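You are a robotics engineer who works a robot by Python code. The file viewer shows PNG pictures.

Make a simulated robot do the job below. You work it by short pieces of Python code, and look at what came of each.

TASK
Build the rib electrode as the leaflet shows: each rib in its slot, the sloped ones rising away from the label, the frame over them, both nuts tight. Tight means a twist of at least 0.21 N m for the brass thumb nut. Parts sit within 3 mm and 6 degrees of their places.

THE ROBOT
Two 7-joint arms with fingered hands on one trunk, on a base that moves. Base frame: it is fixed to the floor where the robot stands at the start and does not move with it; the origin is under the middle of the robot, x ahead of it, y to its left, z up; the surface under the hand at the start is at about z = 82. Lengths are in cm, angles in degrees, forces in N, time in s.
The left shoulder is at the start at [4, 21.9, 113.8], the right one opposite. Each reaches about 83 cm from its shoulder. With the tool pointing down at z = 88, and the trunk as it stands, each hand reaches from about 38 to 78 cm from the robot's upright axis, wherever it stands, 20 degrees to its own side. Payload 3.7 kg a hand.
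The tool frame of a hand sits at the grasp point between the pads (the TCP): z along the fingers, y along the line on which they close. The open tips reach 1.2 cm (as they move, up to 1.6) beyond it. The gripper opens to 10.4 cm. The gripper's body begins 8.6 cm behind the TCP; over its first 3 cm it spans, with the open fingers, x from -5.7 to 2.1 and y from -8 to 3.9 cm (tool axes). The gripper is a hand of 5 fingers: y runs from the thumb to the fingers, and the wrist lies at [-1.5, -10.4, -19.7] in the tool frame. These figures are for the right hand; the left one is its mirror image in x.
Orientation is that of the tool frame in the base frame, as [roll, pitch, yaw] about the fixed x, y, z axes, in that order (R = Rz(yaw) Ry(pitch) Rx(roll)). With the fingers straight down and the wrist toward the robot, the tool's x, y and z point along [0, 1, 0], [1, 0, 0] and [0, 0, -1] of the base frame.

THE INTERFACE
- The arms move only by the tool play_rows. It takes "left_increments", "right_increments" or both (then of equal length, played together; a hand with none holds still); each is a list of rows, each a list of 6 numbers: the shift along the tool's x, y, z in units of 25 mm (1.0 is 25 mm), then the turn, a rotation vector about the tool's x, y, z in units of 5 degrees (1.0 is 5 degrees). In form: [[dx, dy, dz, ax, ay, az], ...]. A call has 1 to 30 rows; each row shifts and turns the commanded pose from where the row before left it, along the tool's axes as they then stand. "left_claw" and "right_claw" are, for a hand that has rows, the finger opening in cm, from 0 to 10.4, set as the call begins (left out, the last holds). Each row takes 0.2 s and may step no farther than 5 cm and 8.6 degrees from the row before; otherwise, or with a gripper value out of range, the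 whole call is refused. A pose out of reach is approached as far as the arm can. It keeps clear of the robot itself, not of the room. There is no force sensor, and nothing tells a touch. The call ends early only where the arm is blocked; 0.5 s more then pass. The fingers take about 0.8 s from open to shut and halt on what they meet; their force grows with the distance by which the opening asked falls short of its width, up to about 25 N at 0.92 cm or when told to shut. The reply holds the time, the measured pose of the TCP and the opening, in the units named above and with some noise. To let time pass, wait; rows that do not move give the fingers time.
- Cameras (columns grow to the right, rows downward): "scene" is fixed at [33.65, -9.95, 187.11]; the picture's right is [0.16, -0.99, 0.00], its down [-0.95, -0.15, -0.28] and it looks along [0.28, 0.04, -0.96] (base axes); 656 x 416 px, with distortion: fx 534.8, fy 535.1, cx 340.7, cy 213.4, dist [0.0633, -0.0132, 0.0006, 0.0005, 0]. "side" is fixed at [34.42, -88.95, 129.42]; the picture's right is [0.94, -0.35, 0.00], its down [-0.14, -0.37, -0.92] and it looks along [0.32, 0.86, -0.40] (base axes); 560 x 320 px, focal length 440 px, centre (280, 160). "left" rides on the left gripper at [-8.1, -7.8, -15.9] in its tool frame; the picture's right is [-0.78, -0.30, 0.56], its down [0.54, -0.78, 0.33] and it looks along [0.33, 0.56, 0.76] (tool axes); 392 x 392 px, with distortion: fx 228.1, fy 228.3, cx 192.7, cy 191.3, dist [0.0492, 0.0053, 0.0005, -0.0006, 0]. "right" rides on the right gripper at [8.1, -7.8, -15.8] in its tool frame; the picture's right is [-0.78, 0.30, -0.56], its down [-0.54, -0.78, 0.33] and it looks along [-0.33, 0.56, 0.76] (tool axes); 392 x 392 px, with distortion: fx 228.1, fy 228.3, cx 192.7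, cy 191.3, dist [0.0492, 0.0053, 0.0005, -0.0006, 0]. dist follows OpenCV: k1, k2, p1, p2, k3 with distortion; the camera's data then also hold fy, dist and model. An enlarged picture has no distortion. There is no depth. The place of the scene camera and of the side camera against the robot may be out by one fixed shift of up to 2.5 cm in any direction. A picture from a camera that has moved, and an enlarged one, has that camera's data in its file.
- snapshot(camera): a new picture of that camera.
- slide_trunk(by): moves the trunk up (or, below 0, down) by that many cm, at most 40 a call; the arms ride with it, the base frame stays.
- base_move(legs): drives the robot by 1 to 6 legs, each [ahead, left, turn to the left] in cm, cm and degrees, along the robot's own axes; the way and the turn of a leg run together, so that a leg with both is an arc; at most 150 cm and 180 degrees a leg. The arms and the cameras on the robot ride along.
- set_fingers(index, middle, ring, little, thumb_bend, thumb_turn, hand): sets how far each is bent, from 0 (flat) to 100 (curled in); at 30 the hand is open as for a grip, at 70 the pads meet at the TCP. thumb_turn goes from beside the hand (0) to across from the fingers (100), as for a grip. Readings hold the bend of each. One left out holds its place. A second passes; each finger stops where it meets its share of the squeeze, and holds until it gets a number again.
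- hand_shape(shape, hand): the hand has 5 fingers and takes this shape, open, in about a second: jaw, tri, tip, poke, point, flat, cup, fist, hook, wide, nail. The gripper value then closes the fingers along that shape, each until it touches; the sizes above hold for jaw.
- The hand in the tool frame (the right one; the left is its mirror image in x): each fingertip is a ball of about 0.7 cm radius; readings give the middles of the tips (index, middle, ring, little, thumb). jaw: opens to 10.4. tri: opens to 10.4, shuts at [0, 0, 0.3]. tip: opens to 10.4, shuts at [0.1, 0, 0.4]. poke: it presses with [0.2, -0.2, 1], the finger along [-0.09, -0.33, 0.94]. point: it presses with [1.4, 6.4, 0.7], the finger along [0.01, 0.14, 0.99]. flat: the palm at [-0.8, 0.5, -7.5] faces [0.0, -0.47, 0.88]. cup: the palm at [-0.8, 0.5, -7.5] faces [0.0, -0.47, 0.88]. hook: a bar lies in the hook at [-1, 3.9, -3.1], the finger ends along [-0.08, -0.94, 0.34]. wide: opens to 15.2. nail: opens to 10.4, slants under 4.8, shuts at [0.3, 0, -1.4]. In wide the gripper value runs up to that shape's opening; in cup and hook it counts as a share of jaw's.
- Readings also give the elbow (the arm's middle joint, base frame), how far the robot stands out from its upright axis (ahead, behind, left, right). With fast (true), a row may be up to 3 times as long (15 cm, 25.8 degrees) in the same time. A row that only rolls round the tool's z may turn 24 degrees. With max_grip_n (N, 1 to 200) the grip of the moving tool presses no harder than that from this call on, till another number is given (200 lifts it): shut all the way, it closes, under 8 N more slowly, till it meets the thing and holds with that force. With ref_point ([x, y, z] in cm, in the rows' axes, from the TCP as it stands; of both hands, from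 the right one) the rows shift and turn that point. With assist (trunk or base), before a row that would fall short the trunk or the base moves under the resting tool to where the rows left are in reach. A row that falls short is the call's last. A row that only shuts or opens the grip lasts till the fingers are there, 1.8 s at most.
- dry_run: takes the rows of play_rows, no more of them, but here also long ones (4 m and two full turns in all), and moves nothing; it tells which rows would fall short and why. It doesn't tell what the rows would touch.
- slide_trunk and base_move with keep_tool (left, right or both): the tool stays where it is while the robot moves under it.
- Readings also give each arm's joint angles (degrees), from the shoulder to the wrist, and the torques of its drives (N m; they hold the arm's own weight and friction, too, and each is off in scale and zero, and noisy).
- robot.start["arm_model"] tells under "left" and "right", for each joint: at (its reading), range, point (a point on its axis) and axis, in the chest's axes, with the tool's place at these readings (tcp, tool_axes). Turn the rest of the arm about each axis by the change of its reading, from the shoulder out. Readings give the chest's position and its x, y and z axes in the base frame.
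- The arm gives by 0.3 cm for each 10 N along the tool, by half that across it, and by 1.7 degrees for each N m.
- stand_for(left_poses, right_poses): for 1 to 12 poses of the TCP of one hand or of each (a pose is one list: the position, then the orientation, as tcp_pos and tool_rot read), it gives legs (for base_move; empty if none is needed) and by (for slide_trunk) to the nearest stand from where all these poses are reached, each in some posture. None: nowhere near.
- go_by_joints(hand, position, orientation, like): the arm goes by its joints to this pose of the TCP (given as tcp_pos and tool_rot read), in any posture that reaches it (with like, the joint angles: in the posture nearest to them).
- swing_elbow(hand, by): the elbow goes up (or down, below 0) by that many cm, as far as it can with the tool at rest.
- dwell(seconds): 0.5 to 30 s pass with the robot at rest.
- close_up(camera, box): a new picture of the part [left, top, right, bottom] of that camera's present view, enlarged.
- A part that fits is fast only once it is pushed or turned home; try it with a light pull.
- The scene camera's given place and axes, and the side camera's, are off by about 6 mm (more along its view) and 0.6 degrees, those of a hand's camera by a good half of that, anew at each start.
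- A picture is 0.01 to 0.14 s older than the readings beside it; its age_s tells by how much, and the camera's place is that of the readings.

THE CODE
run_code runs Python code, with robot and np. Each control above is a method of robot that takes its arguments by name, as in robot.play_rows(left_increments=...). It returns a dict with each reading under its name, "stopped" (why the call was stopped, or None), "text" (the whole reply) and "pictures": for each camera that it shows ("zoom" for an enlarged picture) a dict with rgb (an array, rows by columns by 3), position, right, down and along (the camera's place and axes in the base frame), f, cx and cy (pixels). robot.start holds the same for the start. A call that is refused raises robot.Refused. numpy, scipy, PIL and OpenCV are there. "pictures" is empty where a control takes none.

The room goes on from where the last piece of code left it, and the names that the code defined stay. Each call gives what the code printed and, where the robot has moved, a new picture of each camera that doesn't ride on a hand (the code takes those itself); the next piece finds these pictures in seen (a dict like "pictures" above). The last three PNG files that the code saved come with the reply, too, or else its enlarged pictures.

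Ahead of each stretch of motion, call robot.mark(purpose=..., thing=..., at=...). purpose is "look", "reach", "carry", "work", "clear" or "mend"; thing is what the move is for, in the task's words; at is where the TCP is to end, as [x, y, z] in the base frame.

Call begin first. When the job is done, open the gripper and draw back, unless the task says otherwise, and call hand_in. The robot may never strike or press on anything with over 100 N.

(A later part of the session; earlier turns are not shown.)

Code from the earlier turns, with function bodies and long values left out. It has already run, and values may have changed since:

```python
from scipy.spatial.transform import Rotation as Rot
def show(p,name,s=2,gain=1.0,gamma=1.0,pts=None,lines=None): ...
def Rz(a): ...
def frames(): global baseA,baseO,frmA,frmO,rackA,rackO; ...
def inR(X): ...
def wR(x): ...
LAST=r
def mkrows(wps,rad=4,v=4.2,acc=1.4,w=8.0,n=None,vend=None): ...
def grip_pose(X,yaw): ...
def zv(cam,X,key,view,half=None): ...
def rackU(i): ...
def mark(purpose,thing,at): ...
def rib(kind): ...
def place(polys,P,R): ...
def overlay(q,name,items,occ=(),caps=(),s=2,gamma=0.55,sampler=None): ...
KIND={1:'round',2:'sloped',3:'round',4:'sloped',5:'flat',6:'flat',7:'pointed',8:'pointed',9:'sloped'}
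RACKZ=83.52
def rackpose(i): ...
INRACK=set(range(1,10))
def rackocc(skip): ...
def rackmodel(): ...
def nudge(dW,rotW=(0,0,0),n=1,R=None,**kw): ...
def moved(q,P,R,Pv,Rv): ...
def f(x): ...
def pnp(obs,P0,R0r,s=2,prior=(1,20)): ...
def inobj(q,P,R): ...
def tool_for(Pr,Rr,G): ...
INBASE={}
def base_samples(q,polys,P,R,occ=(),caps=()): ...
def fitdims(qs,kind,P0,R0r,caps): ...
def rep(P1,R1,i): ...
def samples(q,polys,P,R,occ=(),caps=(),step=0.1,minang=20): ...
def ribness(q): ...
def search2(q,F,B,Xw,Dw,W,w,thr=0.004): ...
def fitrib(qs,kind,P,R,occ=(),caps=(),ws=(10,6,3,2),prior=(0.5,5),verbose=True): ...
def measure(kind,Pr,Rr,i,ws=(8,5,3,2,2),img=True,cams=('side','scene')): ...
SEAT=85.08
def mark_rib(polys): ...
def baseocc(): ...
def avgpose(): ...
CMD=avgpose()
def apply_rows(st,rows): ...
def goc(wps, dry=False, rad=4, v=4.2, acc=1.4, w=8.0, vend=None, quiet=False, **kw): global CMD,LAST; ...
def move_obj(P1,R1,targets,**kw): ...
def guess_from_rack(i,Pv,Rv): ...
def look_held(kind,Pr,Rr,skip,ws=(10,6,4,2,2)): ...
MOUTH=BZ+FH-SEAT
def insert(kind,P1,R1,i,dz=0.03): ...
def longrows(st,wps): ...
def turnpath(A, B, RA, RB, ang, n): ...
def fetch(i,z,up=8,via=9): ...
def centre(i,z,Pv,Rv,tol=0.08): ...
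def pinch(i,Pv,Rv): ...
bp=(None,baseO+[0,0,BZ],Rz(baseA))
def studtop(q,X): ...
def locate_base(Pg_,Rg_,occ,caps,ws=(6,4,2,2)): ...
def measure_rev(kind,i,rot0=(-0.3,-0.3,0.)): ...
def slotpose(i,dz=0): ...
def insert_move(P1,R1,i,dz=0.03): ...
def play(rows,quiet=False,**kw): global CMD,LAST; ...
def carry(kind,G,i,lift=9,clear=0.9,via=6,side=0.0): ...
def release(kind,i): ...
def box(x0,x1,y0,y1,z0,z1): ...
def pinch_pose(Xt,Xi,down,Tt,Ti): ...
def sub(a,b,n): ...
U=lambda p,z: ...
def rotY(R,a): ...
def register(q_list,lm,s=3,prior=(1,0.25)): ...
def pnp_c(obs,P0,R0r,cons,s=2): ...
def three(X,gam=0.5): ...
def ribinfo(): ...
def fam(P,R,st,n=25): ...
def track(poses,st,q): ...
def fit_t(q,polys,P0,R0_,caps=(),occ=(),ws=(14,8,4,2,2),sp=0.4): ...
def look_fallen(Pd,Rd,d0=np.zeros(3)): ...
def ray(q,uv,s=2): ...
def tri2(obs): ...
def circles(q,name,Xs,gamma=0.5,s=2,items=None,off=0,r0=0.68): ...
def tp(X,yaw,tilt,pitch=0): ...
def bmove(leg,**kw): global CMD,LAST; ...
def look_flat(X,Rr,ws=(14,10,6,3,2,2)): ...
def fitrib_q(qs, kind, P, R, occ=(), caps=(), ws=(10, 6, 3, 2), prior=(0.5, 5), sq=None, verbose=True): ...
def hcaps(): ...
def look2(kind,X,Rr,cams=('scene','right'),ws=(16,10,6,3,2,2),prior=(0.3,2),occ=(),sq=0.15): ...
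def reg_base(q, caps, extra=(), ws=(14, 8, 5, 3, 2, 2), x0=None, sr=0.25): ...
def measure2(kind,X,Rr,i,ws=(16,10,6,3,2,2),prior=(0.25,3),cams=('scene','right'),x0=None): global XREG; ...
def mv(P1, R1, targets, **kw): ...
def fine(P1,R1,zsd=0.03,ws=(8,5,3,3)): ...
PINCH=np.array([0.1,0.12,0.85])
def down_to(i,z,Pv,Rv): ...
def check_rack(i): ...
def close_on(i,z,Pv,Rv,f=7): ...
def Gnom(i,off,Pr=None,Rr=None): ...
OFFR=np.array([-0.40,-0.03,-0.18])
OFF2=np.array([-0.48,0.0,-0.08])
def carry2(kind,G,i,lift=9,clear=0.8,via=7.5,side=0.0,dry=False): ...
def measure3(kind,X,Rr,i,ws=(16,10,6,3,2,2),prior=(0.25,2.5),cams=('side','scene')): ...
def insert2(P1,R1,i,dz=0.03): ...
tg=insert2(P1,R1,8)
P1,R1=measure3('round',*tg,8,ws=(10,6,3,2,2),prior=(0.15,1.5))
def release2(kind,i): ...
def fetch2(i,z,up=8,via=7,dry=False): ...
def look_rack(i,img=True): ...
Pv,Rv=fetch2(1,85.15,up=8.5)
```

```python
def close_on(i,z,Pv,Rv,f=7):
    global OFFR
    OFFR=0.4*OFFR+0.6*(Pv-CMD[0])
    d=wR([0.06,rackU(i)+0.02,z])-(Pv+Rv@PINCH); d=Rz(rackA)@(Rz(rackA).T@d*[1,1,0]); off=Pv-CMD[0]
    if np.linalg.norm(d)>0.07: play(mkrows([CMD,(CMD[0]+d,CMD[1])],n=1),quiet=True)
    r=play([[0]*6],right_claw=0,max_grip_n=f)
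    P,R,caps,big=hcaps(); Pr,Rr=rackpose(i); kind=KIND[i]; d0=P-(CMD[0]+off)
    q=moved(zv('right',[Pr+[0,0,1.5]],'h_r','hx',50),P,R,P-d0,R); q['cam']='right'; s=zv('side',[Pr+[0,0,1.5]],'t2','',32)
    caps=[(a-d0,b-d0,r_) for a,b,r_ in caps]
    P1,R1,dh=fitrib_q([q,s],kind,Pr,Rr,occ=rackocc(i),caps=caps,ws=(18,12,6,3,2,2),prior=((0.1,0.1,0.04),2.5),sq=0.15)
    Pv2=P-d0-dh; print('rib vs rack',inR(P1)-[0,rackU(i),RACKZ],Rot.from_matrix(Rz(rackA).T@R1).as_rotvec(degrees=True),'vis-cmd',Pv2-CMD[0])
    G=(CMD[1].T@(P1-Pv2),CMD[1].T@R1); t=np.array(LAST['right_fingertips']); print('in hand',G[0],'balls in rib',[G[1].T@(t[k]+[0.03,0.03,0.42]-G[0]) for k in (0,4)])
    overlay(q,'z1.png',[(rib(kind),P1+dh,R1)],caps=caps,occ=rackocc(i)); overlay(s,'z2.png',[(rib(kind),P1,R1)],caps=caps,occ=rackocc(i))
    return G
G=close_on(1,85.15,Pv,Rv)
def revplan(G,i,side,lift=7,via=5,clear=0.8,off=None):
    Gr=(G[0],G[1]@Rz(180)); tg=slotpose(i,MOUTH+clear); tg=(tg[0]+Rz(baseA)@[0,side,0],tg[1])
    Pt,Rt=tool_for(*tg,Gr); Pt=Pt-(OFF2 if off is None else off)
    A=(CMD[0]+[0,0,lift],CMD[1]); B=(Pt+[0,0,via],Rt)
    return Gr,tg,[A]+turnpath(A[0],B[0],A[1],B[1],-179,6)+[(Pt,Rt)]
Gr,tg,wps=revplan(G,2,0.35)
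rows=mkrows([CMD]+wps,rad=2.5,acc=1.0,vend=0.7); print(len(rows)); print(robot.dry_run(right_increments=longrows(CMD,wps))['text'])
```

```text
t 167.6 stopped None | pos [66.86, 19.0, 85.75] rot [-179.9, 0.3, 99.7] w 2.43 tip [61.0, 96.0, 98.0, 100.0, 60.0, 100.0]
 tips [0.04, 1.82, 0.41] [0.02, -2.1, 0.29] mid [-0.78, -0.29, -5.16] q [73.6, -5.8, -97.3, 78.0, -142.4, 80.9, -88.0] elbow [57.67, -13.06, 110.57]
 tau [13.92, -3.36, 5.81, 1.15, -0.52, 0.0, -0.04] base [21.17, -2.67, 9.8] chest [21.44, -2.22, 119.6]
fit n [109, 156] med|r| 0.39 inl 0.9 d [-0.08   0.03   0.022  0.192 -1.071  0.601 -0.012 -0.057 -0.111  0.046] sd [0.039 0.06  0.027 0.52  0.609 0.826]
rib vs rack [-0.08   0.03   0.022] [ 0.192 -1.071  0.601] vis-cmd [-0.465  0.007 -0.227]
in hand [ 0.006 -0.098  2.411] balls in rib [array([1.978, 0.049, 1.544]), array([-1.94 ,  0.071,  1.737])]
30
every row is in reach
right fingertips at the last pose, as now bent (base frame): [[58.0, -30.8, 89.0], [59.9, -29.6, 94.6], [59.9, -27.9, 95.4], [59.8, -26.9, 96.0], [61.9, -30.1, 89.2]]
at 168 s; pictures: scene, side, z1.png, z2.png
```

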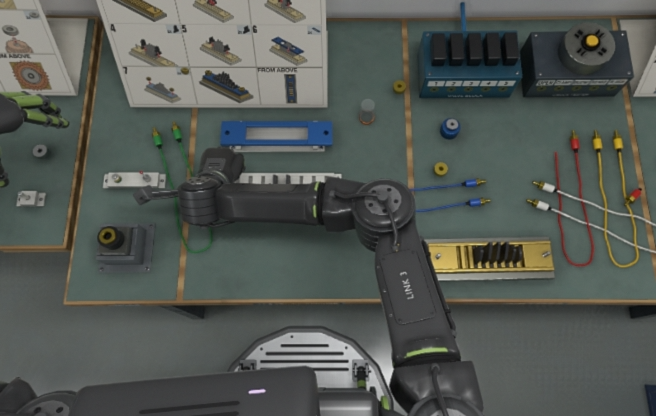

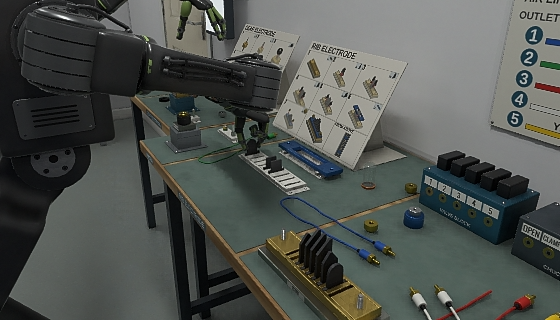

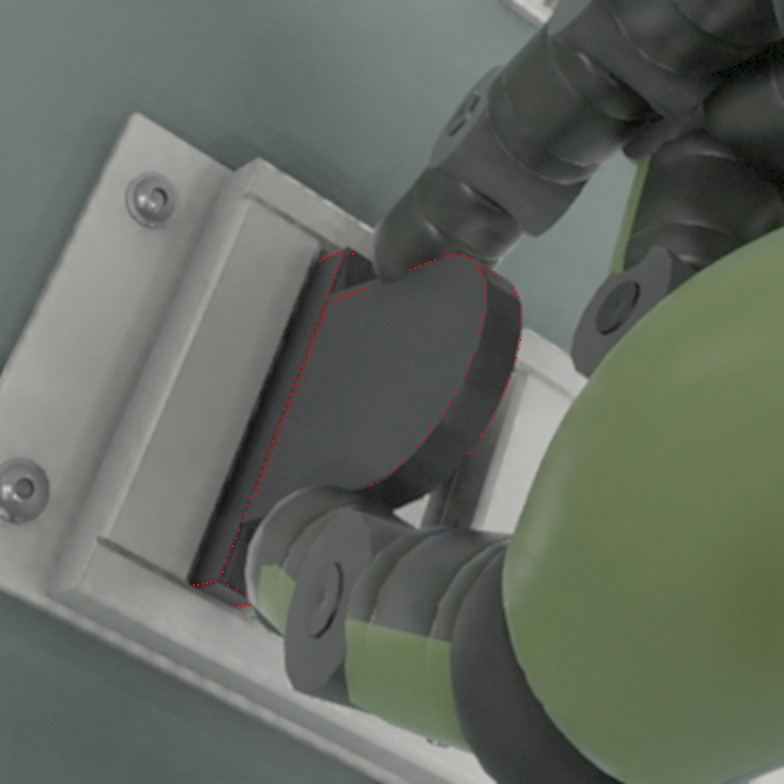

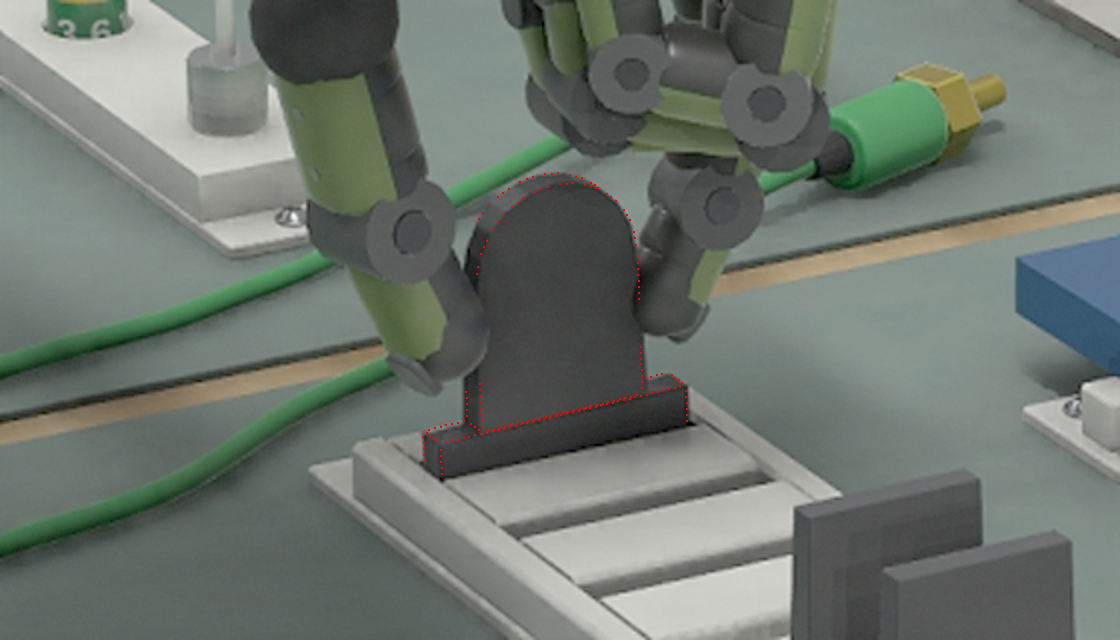

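```python
INRACK.discard(1)
OFFV=np.array([-0.55,0.0,0.1])
Gr,tg,wps=revplan(G,2,0.35,off=OFFV)
mark('carry','round rib',tool_for(*slotpose(2),Gr)[0])
r=goc(wps,rad=2.5,acc=1.0,w=8.3,vend=0.7)
P1,R1=measure3('round',*tg,2)
q=zv('right',[tg[0]+[0,0,1]],'l_right','bx',62); show(q,'z2.png',gamma=0.6)
```

```text
t 174.4 stopped None | pos [59.73, -30.44, 89.18] rot [-179.2, -0.1, -79.5] w 2.35 tip [61.0, 100.0, 100.0, 100.0, 61.0, 100.0]
 tips [0.04, 1.82, 0.41] [0.02, -2.1, 0.29] mid [-0.83, -0.22, -5.79] q [101.5, 58.2, -125.3, 101.2, -66.4, 92.9, 35.4] elbow [51.13, -45.96, 122.5]
 tau [10.55, -2.99, 5.2, -0.45, 0.42, 0.46, -0.02] base [21.17, -2.67, 9.8] chest [21.36, -2.59, 119.46]
29 rows; cam-cmd [-0.43   0.177  0.127] read-cmd [-0.47   0.034 -0.139] [-0.342  0.211 -0.023]
fit n [99, 12] med|r| 0.3 inl 0.81 d [-0.232  0.169 -0.    -0.404  0.951 -0.593 -0.004  0.     0.     0.   ] sd [0.063 0.108 0.109 1.464 1.431 1.742]
rib vs seat (v,u,z) [-0.252  0.519  1.93 ] rot [-0.404  0.951 -0.593] | foot bottom vs slot mouth [-0.272  0.511  0.8  ]
at 174 s; pictures: scene, side, z1.png, z2.png
```

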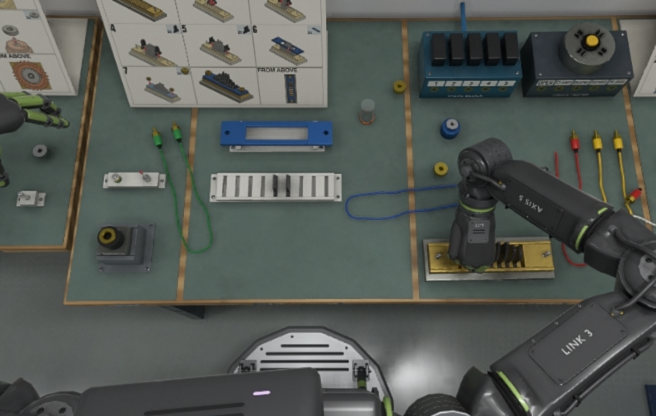

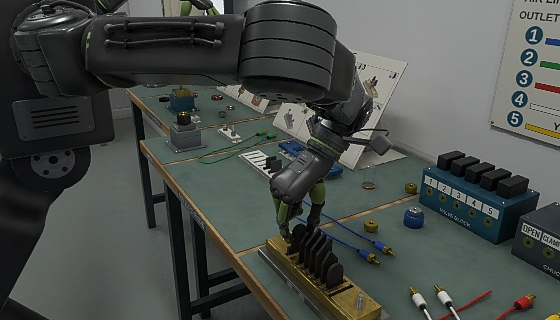

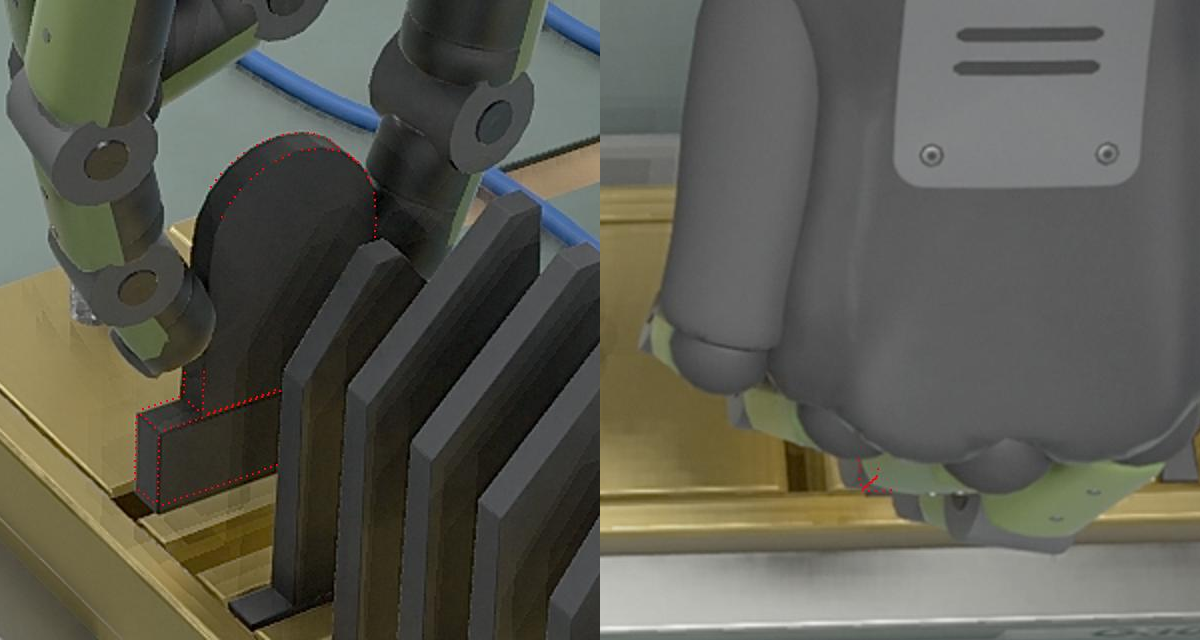

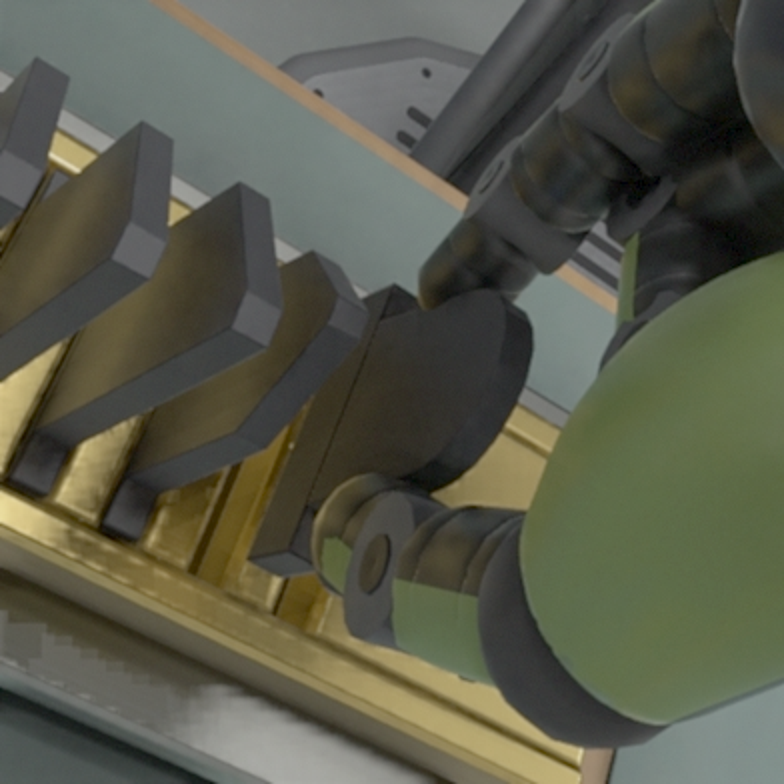

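```python
def measure2(kind,X,Rr,i,ws=(16,10,6,3,2,2),prior=(0.25,3),cams=('side','right'),x0=None):
    global XREG
    P,R,caps,big=hcaps(); qs=[]
    for cm in cams:
        q=zv(cm,[X+[0,0,0.8]],'l_'+cm,'bx',{'side':47,'scene':55,'right':70}[cm])
        if cm=='right':
            q,XREG=reg_base(q,caps,extra=place([box(-2.3,2.3,-0.5,0.5,-1.4,0.1),box(-1.6,1.6,-0.45,0.45,0,4.0)],X,Rr),x0=x0,ws=(16,12,8,5,3,2,2)); q['cam']='right'
        qs.append(q)
    P1,R1,dh=fitrib_q(qs,kind,X,Rr,occ=baseocc(),caps=caps,ws=ws,prior=prior,sq=0.025); rep(P1,R1,i)
    overlay(qs[0],'z1.png',[(rib(kind),P1,R1)],caps=caps,occ=baseocc(),gamma=0.55)
    q=qs[1]; j=min(INBASE,key=lambda k:abs(k-i))
    overlay(q,'z2.png',[(rib(kind),P1+dh,R1),bp,(rib(INBASE[j][0]),)+INBASE[j][1:]],caps=caps,occ=baseocc()[:1]+[o for k,(kk,a,b) in INBASE.items() if k!=j for o in place(rib(kk),a,b)],gamma=0.55)
    return P1,R1
P1,R1=measure2('round',P1,R1,2,ws=(10,6,3,2,2))
```

```text
reg [ 0.431  0.079  0.016  0.106 -0.159 -0.026] med 0.49 sd [0.029 0.014 0.06  0.162 0.205 0.179]
fit n [101, 76] med|r| 0.36 inl 0.87 d [-0.042 -0.081  0.035 -0.31  -0.162 -0.398  0.001  0.003 -0.004 -0.003] sd [0.026 0.038 0.036 0.708 0.669 1.13 ]
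rib vs seat (v,u,z) [-0.294  0.439  1.966] rot [-0.718  0.789 -0.988] | foot bottom vs slot mouth [-0.311  0.424  0.836]
at 174 s; pictures: z1.png, z2.png
```

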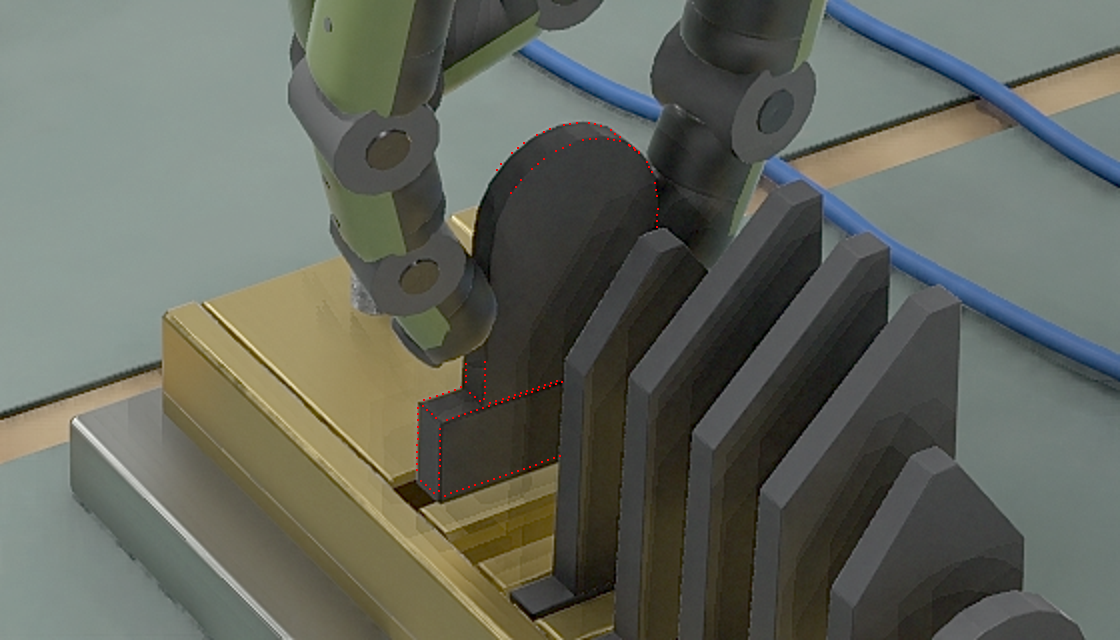

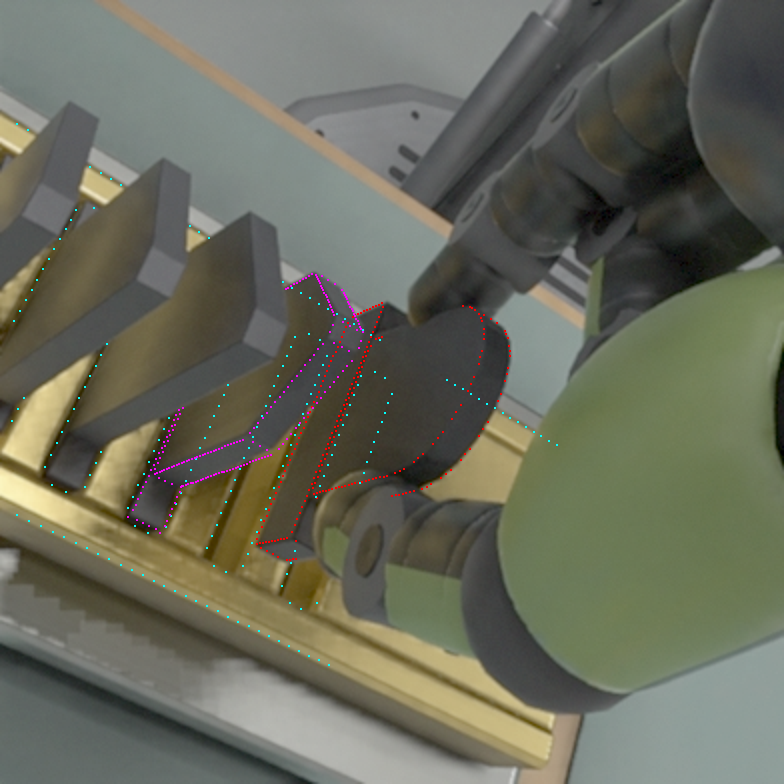

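```python
tg=slotpose(2,MOUTH+0.28)
r=mv(P1,R1,[tg],v=.5,acc=.3,w=3)
P1,R1=measure2('round',*tg,2,ws=(10,6,3,2,2),prior=(0.15,1.5),x0=XREG)
```

```text
t 175.3 stopped None | pos [60.1, -30.85, 88.62] rot [-178.4, 0.4, -78.4] w 2.31 tip [60.0, 100.0, 100.0, 100.0, 61.0, 100.0]
 tips [-0.01, 1.94, 0.37] [-0.1, -2.03, 0.33] mid [-0.83, -0.22, -5.79] q [100.8, 58.5, -125.3, 100.5, -67.6, 92.1, 33.4] elbow [50.92, -46.41, 121.94]
 tau [11.04, -1.94, 4.99, -0.4, 0.3, 0.44, -0.05] base [21.17, -2.67, 9.8] chest [21.36, -2.59, 119.46]
3 rows; cam-cmd [-0.329  0.1   -0.05 ] read-cmd [-0.43   0.031 -0.144] [-0.558  0.148  0.084]
reg [ 0.447 -0.022 -0.059  0.096 -0.202  0.078] med 0.49 sd [0.028 0.014 0.054 0.162 0.196 0.173]
fit n [89, 46] med|r| 0.35 inl 0.83 d [ 0.066 -0.03  -0.021 -0.335 -0.208  0.446 -0.012  0.005 -0.004 -0.004] sd [0.046 0.054 0.043 0.803 0.941 1.171]
rib vs seat (v,u,z) [ 0.046 -0.03   1.389] rot [-0.335 -0.208  0.446] | foot bottom vs slot mouth [ 0.051 -0.038  0.259]
at 175 s; pictures: scene, side, z1.png, z2.png
```

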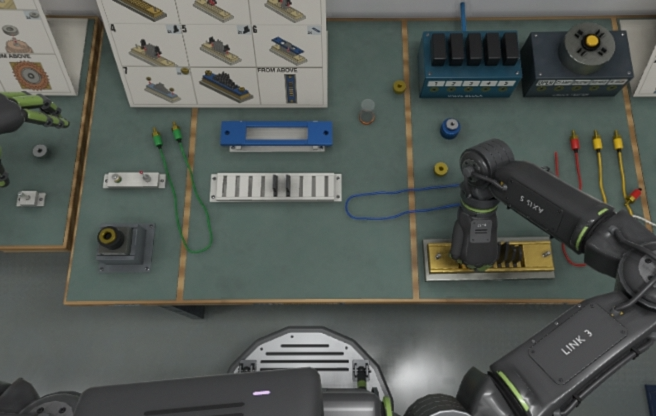

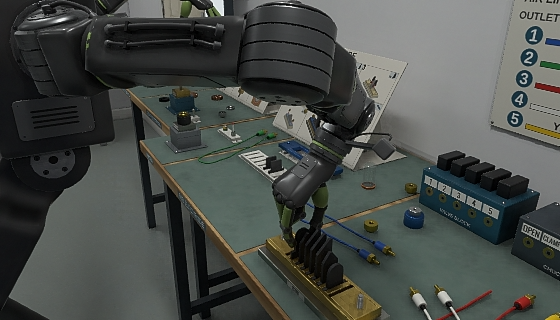

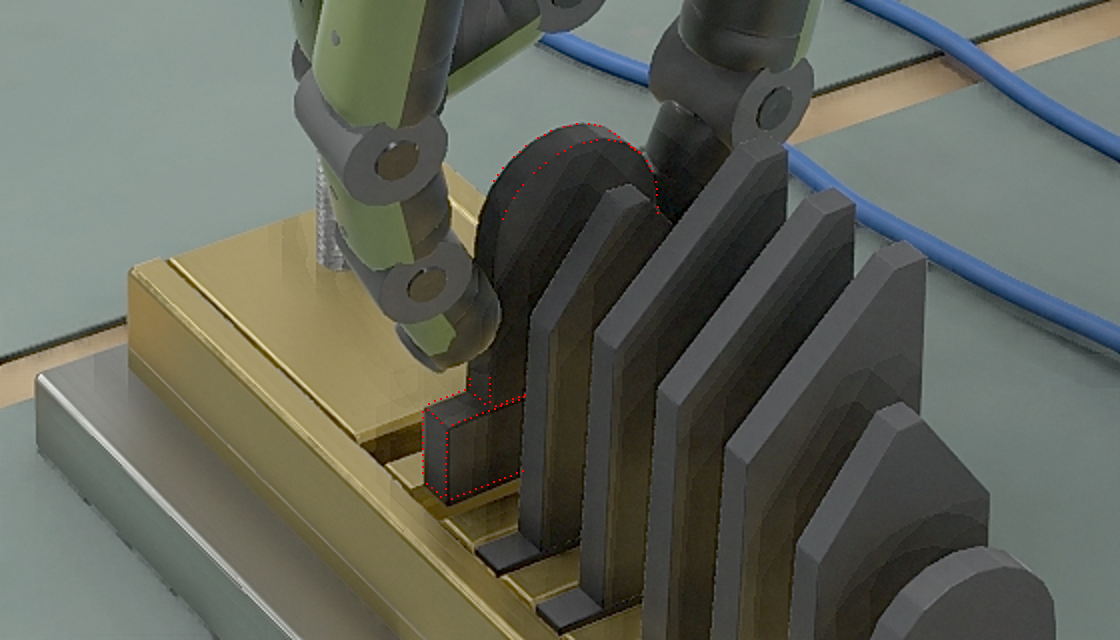

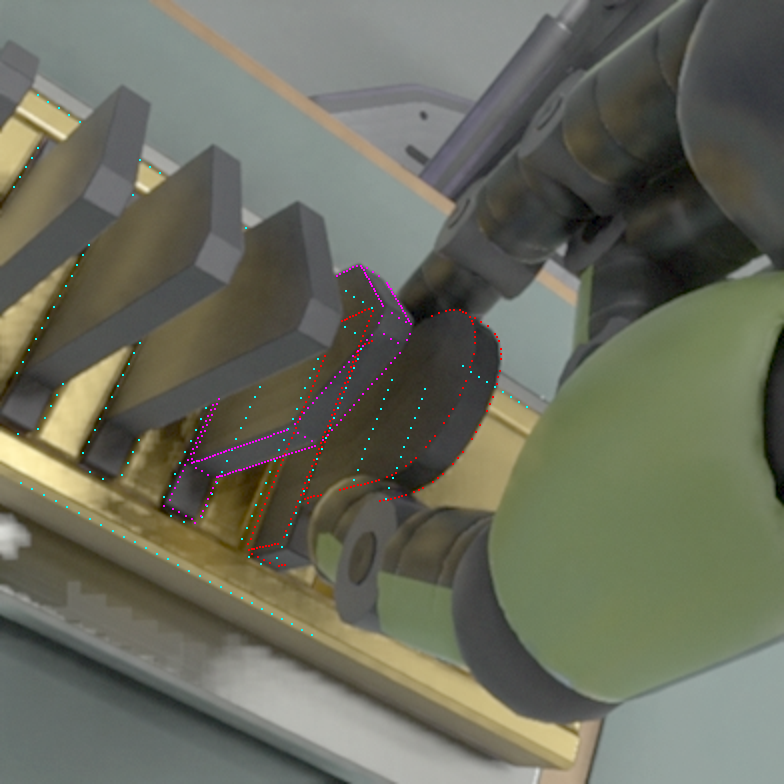

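```python
tg=insert2(P1+Rz(baseA)@[0.03,0.01,0],R1,2)
P1,R1=measure2('round',*tg,2,ws=(10,6,3,2,2),prior=(0.15,1.5),x0=XREG)
```

```text
t 176.8 stopped None | pos [60.13, -30.93, 87.33] rot [-178.3, 0.9, -78.9] w 2.31 tip [60.0, 100.0, 100.0, 100.0, 60.0, 100.0]
 tips [-0.01, 1.94, 0.37] [-0.01, -1.98, 0.29] mid [-0.83, -0.22, -5.79] q [99.1, 58.4, -125.4, 99.4, -68.1, 90.6, 32.6] elbow [51.14, -46.13, 121.36]
 tau [10.95, -1.62, 4.69, -0.73, 0.23, 0.53, -0.02] base [21.17, -2.67, 9.8] chest [21.35, -2.58, 119.46]
reg [ 0.443  0.067 -0.086  0.123 -0.21   0.102] med 0.48 sd [0.023 0.013 0.042 0.16  0.19  0.17 ]
fit n [41, 25] med|r| 0.35 inl 0.82 d [-0.073 -0.135  0.047  1.178 -0.022 -0.451 -0.013 -0.    -0.008 -0.004] sd [0.061 0.071 0.051 0.951 1.208 1.285]
rib vs seat (v,u,z) [-0.093 -0.135  0.077] rot [ 1.178 -0.022 -0.451] | foot bottom vs slot mouth [-0.093 -0.11  -1.053]
at 177 s; pictures: scene, side, z1.png, z2.png
```

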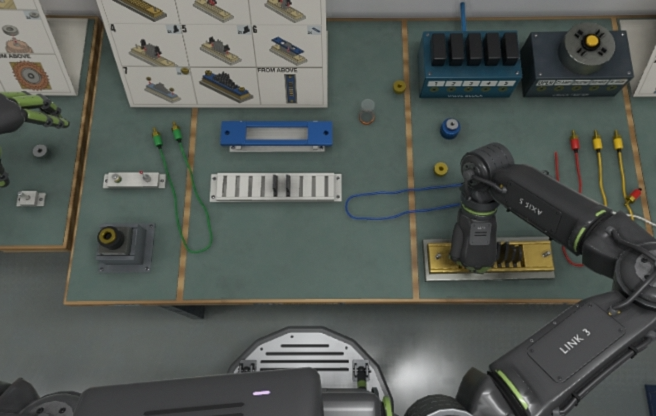

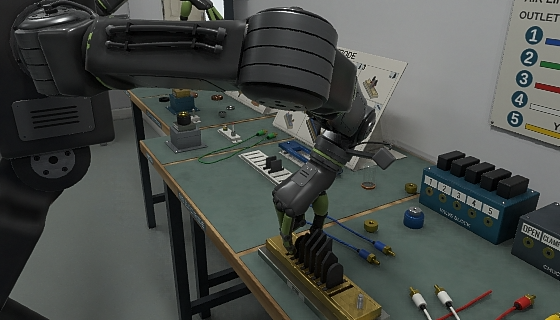

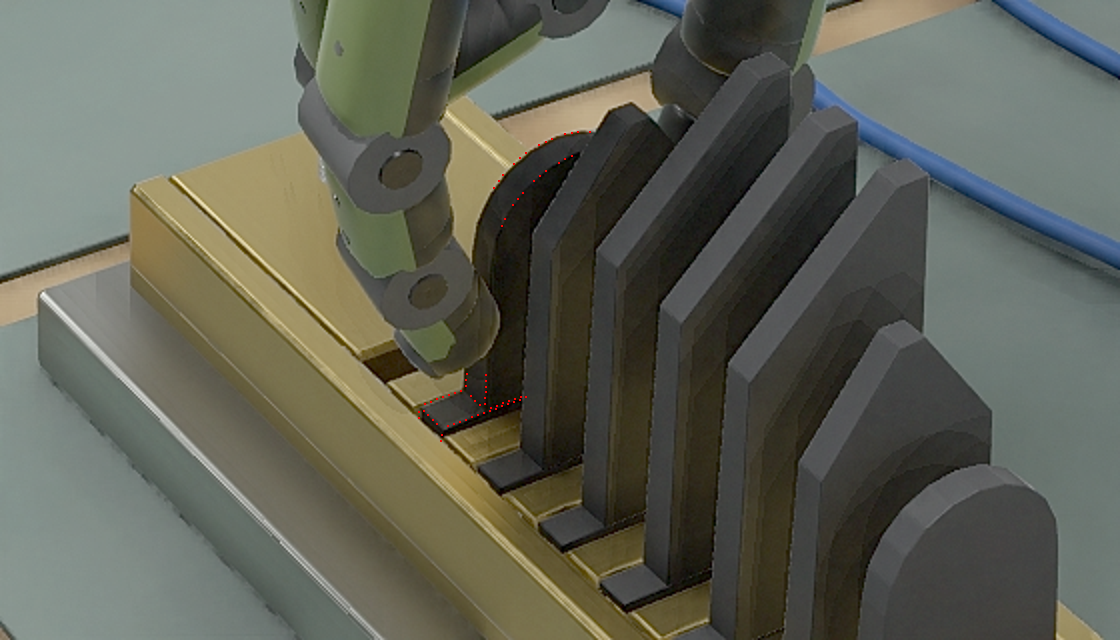

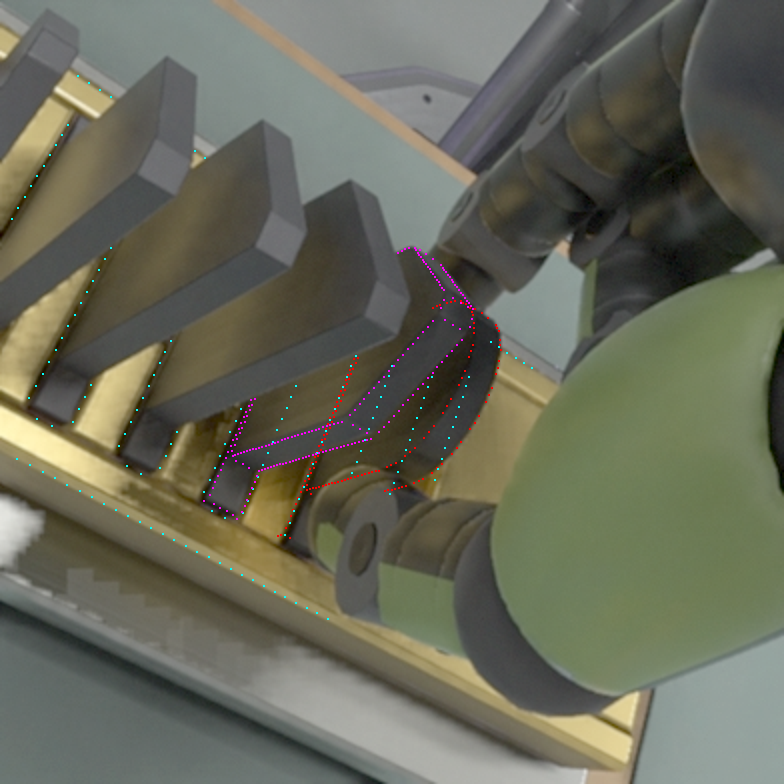

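```python
def fetch_rev(i,z,up=6,via=5):
    Pg,Rg=grip_pose(wR([0,rackU(i),z]),rackA); Pc=Pg-OFFR
    A=(CMD[0]+[0,0.2,up],CMD[1]); wps=[A]+turnpath(A[0],Pc+[0,0,via],A[1],Rg,179,6)+[(Pc,Rg)]
    t=robot.dry_run(right_increments=longrows(CMD,wps))['text']; print(t[:60])
    if 'every row' not in t: return None,None
    mark('reach',KIND[i]+' rib',Pg)
    r=goc(wps,rad=2.2,w=8.3,vend=0.7)
    return check_rack(i)
release2('round',2)
Pv,Rv=fetch_rev(6,85.0)
```

```text
every row is in reach
right fingertips at the last pose, as 
t 184.3 stopped None | pos [69.11, 6.28, 85.81] rot [-179.5, 0.5, 99.8] w 4.29 tip [54.0, 93.0, 95.0, 96.0, 54.0, 100.0]
 tips [0.07, 2.8, 0.38] [0.0, -2.96, 0.25] mid [-0.87, -0.44, -4.71] q [93.3, 11.0, -120.2, 100.0, -132.6, 66.1, -72.5] elbow [60.57, -22.62, 120.09]
 tau [14.68, -1.03, 5.5, -1.15, -0.71, 0.16, 0.01] base [21.17, -2.67, 9.8] chest [21.47, -2.41, 119.38]
28 rows; cam-cmd [-0.334  0.166 -0.136] read-cmd [-0.155  0.004 -0.221] [-0.578  0.407 -0.042]
fit n [321, 309] med|r| 0.31 inl 0.89 d [-0.126 -0.039 -0.023 -0.003 -0.002 -0.001 -0.028 -0.    -0.    -0.   ] sd [0.034 0.026 0.065 0.097 0.099 0.096]
vis-cmd [-0.356 -0.015 -0.157] cam-cmd [-0.334  0.166 -0.136] [-0.63   0.383 -0.033] pinch in rack [ 0.119  0.03  85.021]
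z2.png [729. 309.] 47
z2.png [380. 381.] 48
ball [2.829 0.029 1.528]
ball [-2.93  -0.036  1.708]
at 184 s; pictures: scene, side, z1.png, z2.png
```

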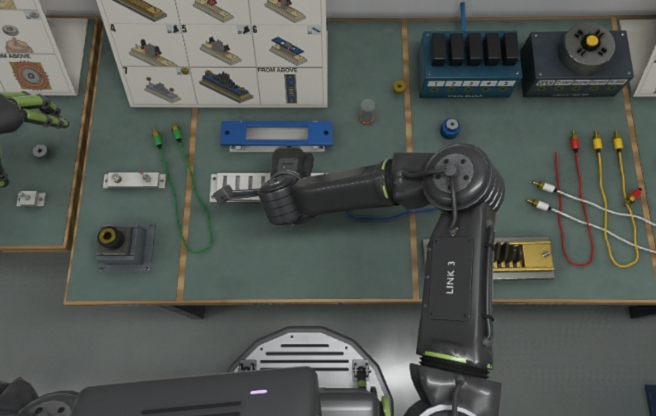

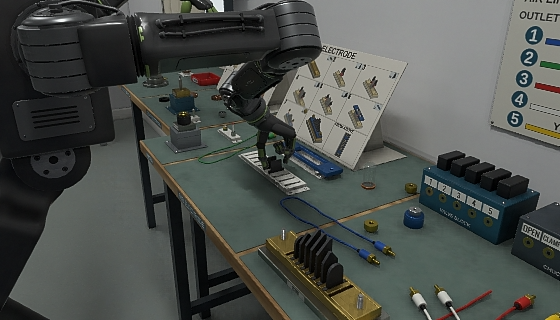

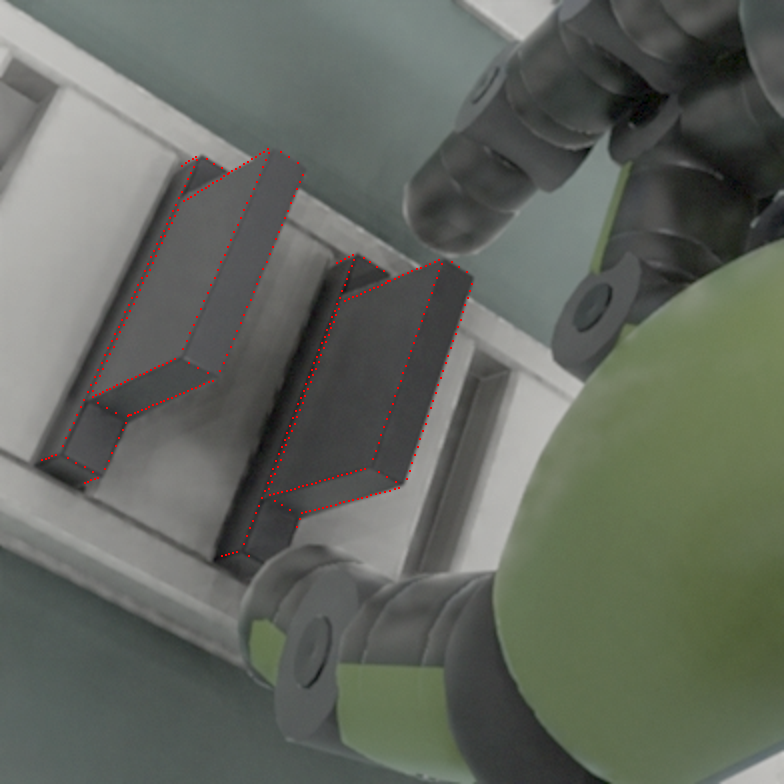

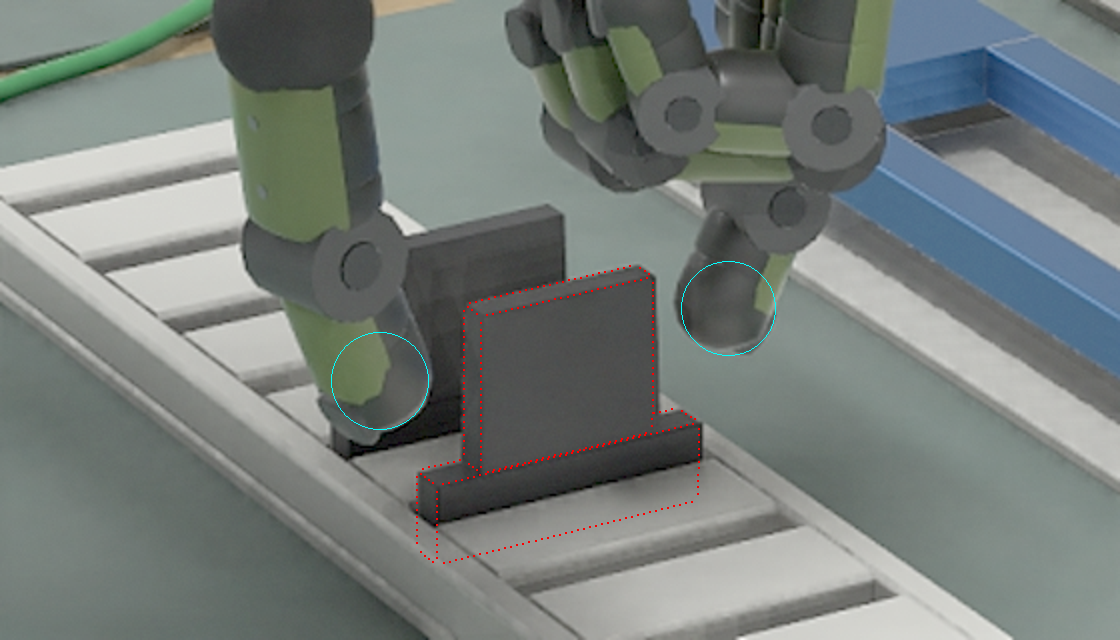

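```python
G=close_on(6,85.0,Pv,Rv)
OFF2=np.array([-0.6,0.08,-0.08])
carry2('flat',G,9,lift=9.5,side=-0.3,dry=True)
```

```text
t 185.6 stopped None | pos [69.12, 6.29, 85.86] rot [-179.5, 0.6, 99.7] w 2.79 tip [60.0, 94.0, 96.0, 98.0, 60.0, 100.0]
 tips [0.04, 2.0, 0.27] [0.01, -1.95, 0.28] mid [-0.86, -0.24, -4.98] q [93.4, 11.0, -120.2, 100.0, -132.6, 66.2, -72.5] elbow [60.83, -22.37, 120.5]
 tau [14.34, -0.51, 5.46, -1.14, -0.69, 0.14, -0.02] base [21.17, -2.67, 9.8] chest [21.47, -2.4, 119.38]
fit n [126, 144] med|r| 0.33 inl 0.93 d [ 0.028  0.016  0.012 -0.158  0.646 -0.446 -0.018  0.03  -0.009  0.018] sd [0.043 0.055 0.028 0.642 0.713 0.646]
rib vs rack [0.028 0.016 0.012] [-0.158  0.646 -0.446] vis-cmd [-0.386 -0.006 -0.176]
in hand [0.062 0.05  2.323] balls in rib [array([1.961, 0.018, 1.655]), array([-1.988, -0.042,  1.601])]
20 every row is in reach
right fingertips at the last pose, as now bent (base frame): [[64.1, -41.2, 89.1], [62.0, -42.5, 94.4], [61.9, -44.2, 95.1], [62.0, -45.3, 95.8], [60.3, -42.0, 89.1]]
at 186 s; pictures: scene, side, z1.png, z2.png
```

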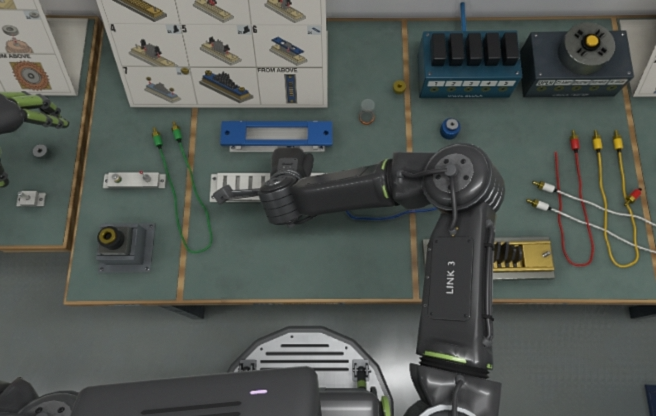

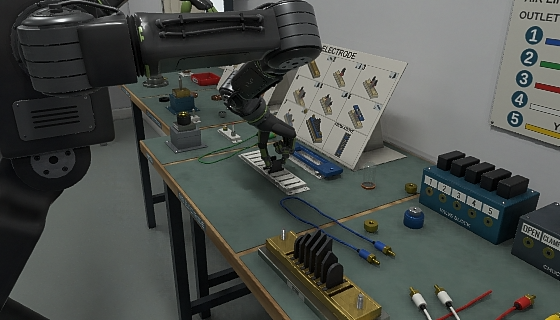

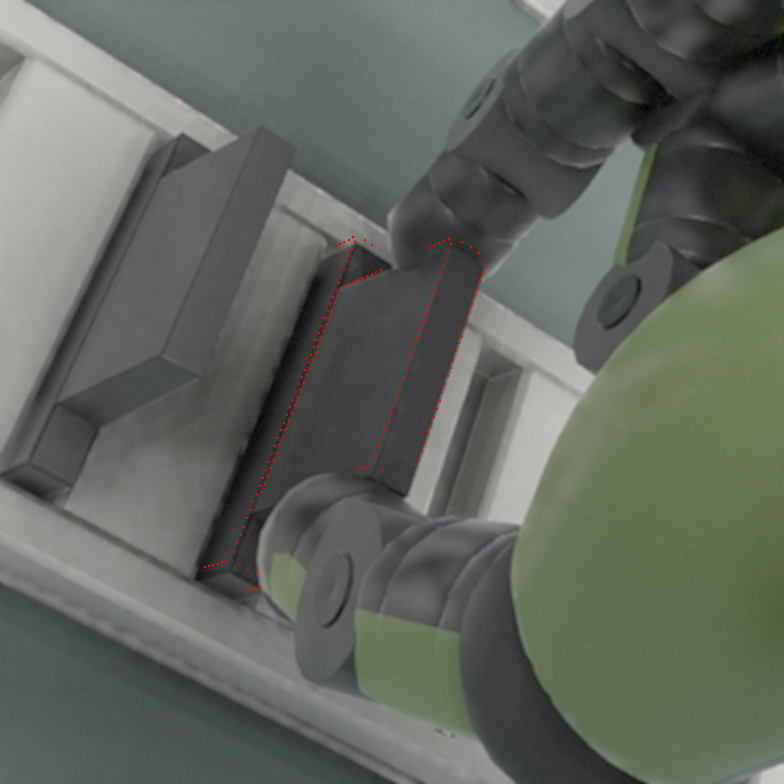

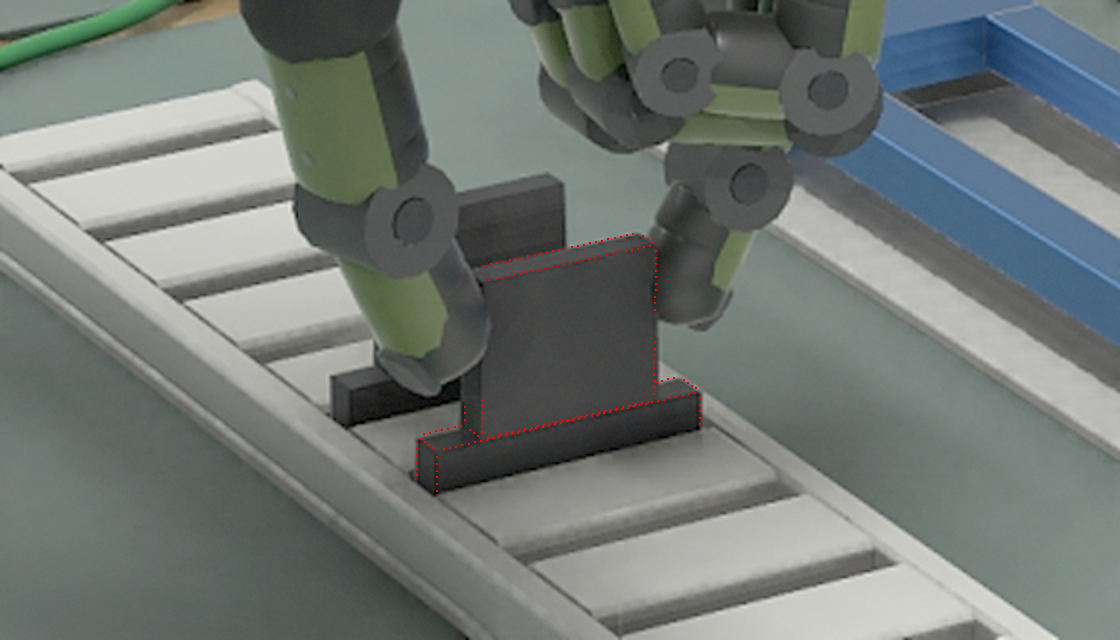

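```python
r=play([[0]*6],right_claw=0)
if 2.0<r['right_grip_width']<2.76:
    INRACK.discard(6)
    tg=carry2('flat',G,9,lift=9.5,side=-0.3)
    P1,R1=measure3('flat',*tg,9)
```

```text
t 186.3 stopped None | pos [69.12, 6.29, 85.85] rot [-179.5, 0.6, 99.7] w 2.58 tip [59.0, 99.0, 100.0, 100.0, 61.0, 100.0]
 tips [-0.07, 1.99, 0.44] [0.01, -1.95, 0.28] mid [-0.96, -0.24, -5.64] q [93.3, 11.0, -120.2, 100.0, -132.7, 66.2, -72.5] elbow [60.83, -22.37, 120.5]
 tau [14.76, -0.65, 5.62, -0.88, -0.61, 0.13, -0.04] base [21.17, -2.67, 9.8] chest [21.47, -2.4, 119.38]
t 190.8 stopped None | pos [62.31, -41.66, 89.29] rot [179.7, 0.1, 101.3] w 2.5 tip [60.0, 100.0, 100.0, 100.0, 61.0, 100.0]
 tips [-0.07, 1.99, 0.44] [0.01, -1.95, 0.28] mid [-0.95, -0.09, -5.89] q [102.7, 110.2, -120.8, 121.5, -115.9, 40.4, -160.7] elbow [25.15, -55.1, 116.4]
 tau [1.96, -2.88, 6.48, 1.27, -0.07, -0.71, -0.07] base [21.17, -2.67, 9.8] chest [21.33, -2.7, 119.35]
20 rows; cam-cmd [-0.31  -0.116 -0.044] read-cmd [-0.165 -0.133 -0.122] [-0.319  0.289 -0.27 ]
fit n [206, 84] med|r| 0.3 inl 0.86 d [-0.117 -0.324  0.035 -1.735 -0.351  0.685  0.056  0.     0.     0.   ] sd [0.025 0.018 0.02  0.462 0.736 0.552]
rib vs seat (v,u,z) [-0.137 -0.624  1.965] rot [-1.735 -0.351  0.685] | foot bottom vs slot mouth [-0.129 -0.662  0.835]
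at 191 s; pictures: scene, side, z1.png
```

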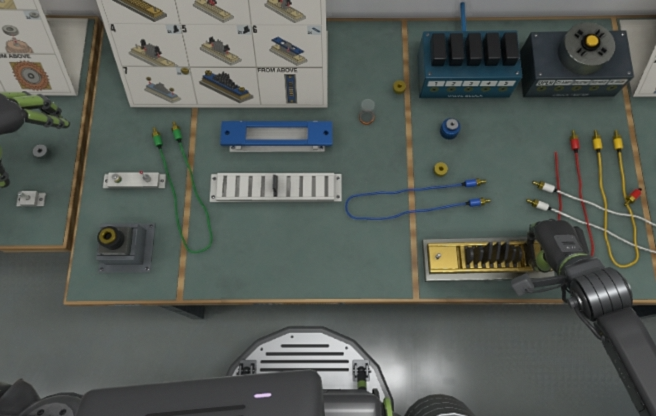

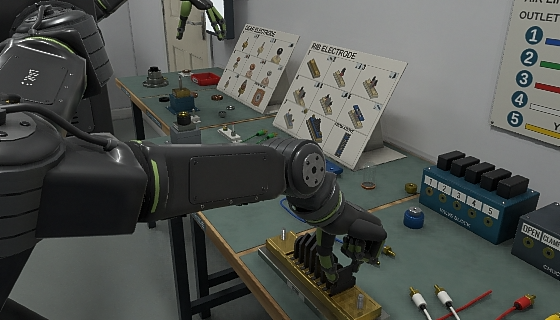

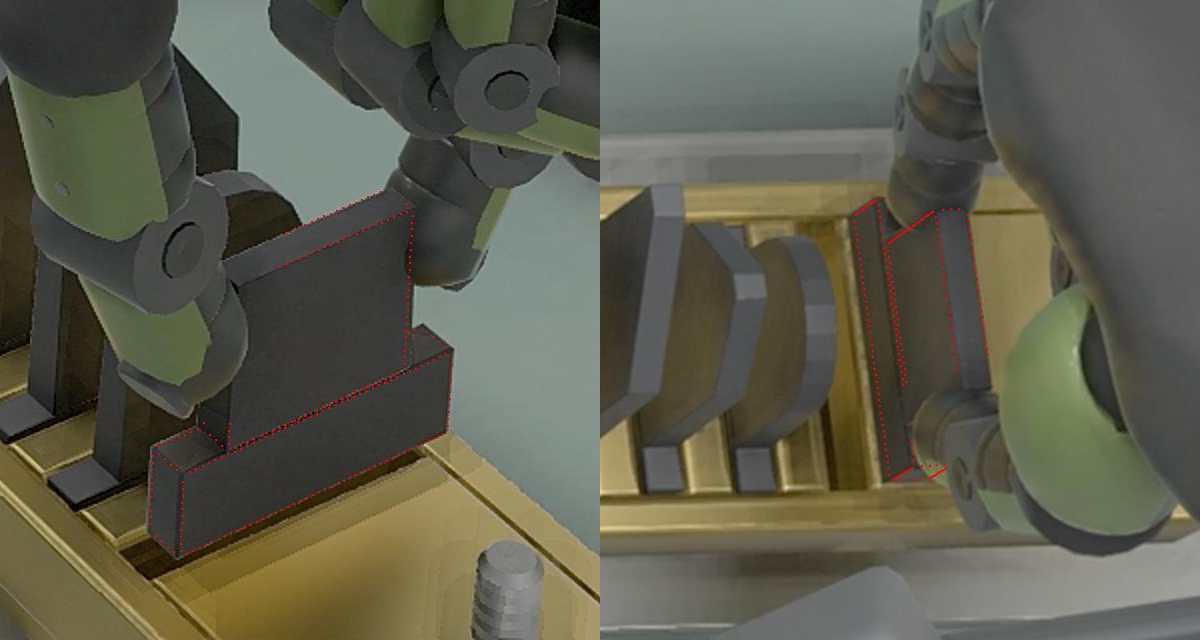

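```python
tg=slotpose(9,MOUTH+0.28)
r=mv(P1,R1,[tg],v=.5,acc=.3,w=3)
P1,R1=measure3('flat',*tg,9,ws=(10,6,3,2,2),prior=(0.15,1.5))
```

```text
t 191.8 stopped None | pos [62.06, -41.07, 88.75] rot [179.8, -1.5, 100.8] w 2.5 tip [60.0, 100.0, 100.0, 100.0, 61.0, 100.0]
 tips [-0.07, 1.99, 0.44] [0.01, -1.95, 0.28] mid [-0.95, -0.09, -5.89] q [96.3, 108.2, -117.6, 121.1, -116.1, 36.8, -157.2] elbow [26.2, -55.28, 117.42]
 tau [3.11, -2.48, 5.85, 0.53, -0.2, -0.84, 0.0] base [21.17, -2.67, 9.8] chest [21.33, -2.7, 119.32]
3 rows; cam-cmd [-0.444 -0.051  0.013] read-cmd [-0.439 -0.112 -0.114] [-0.402  0.024 -0.075]
fit n [202, 65] med|r| 0.24 inl 0.85 d [ 0.009  0.034 -0.02   0.04  -0.324  0.024  0.01   0.     0.     0.   ] sd [0.025 0.017 0.019 0.449 0.668 0.496]
rib vs seat (v,u,z) [-0.011  0.034  1.39 ] rot [ 0.04  -0.324  0.024] | foot bottom vs slot mouth [-0.004  0.035  0.26 ]
at 192 s; pictures: scene, side, z1.png
```

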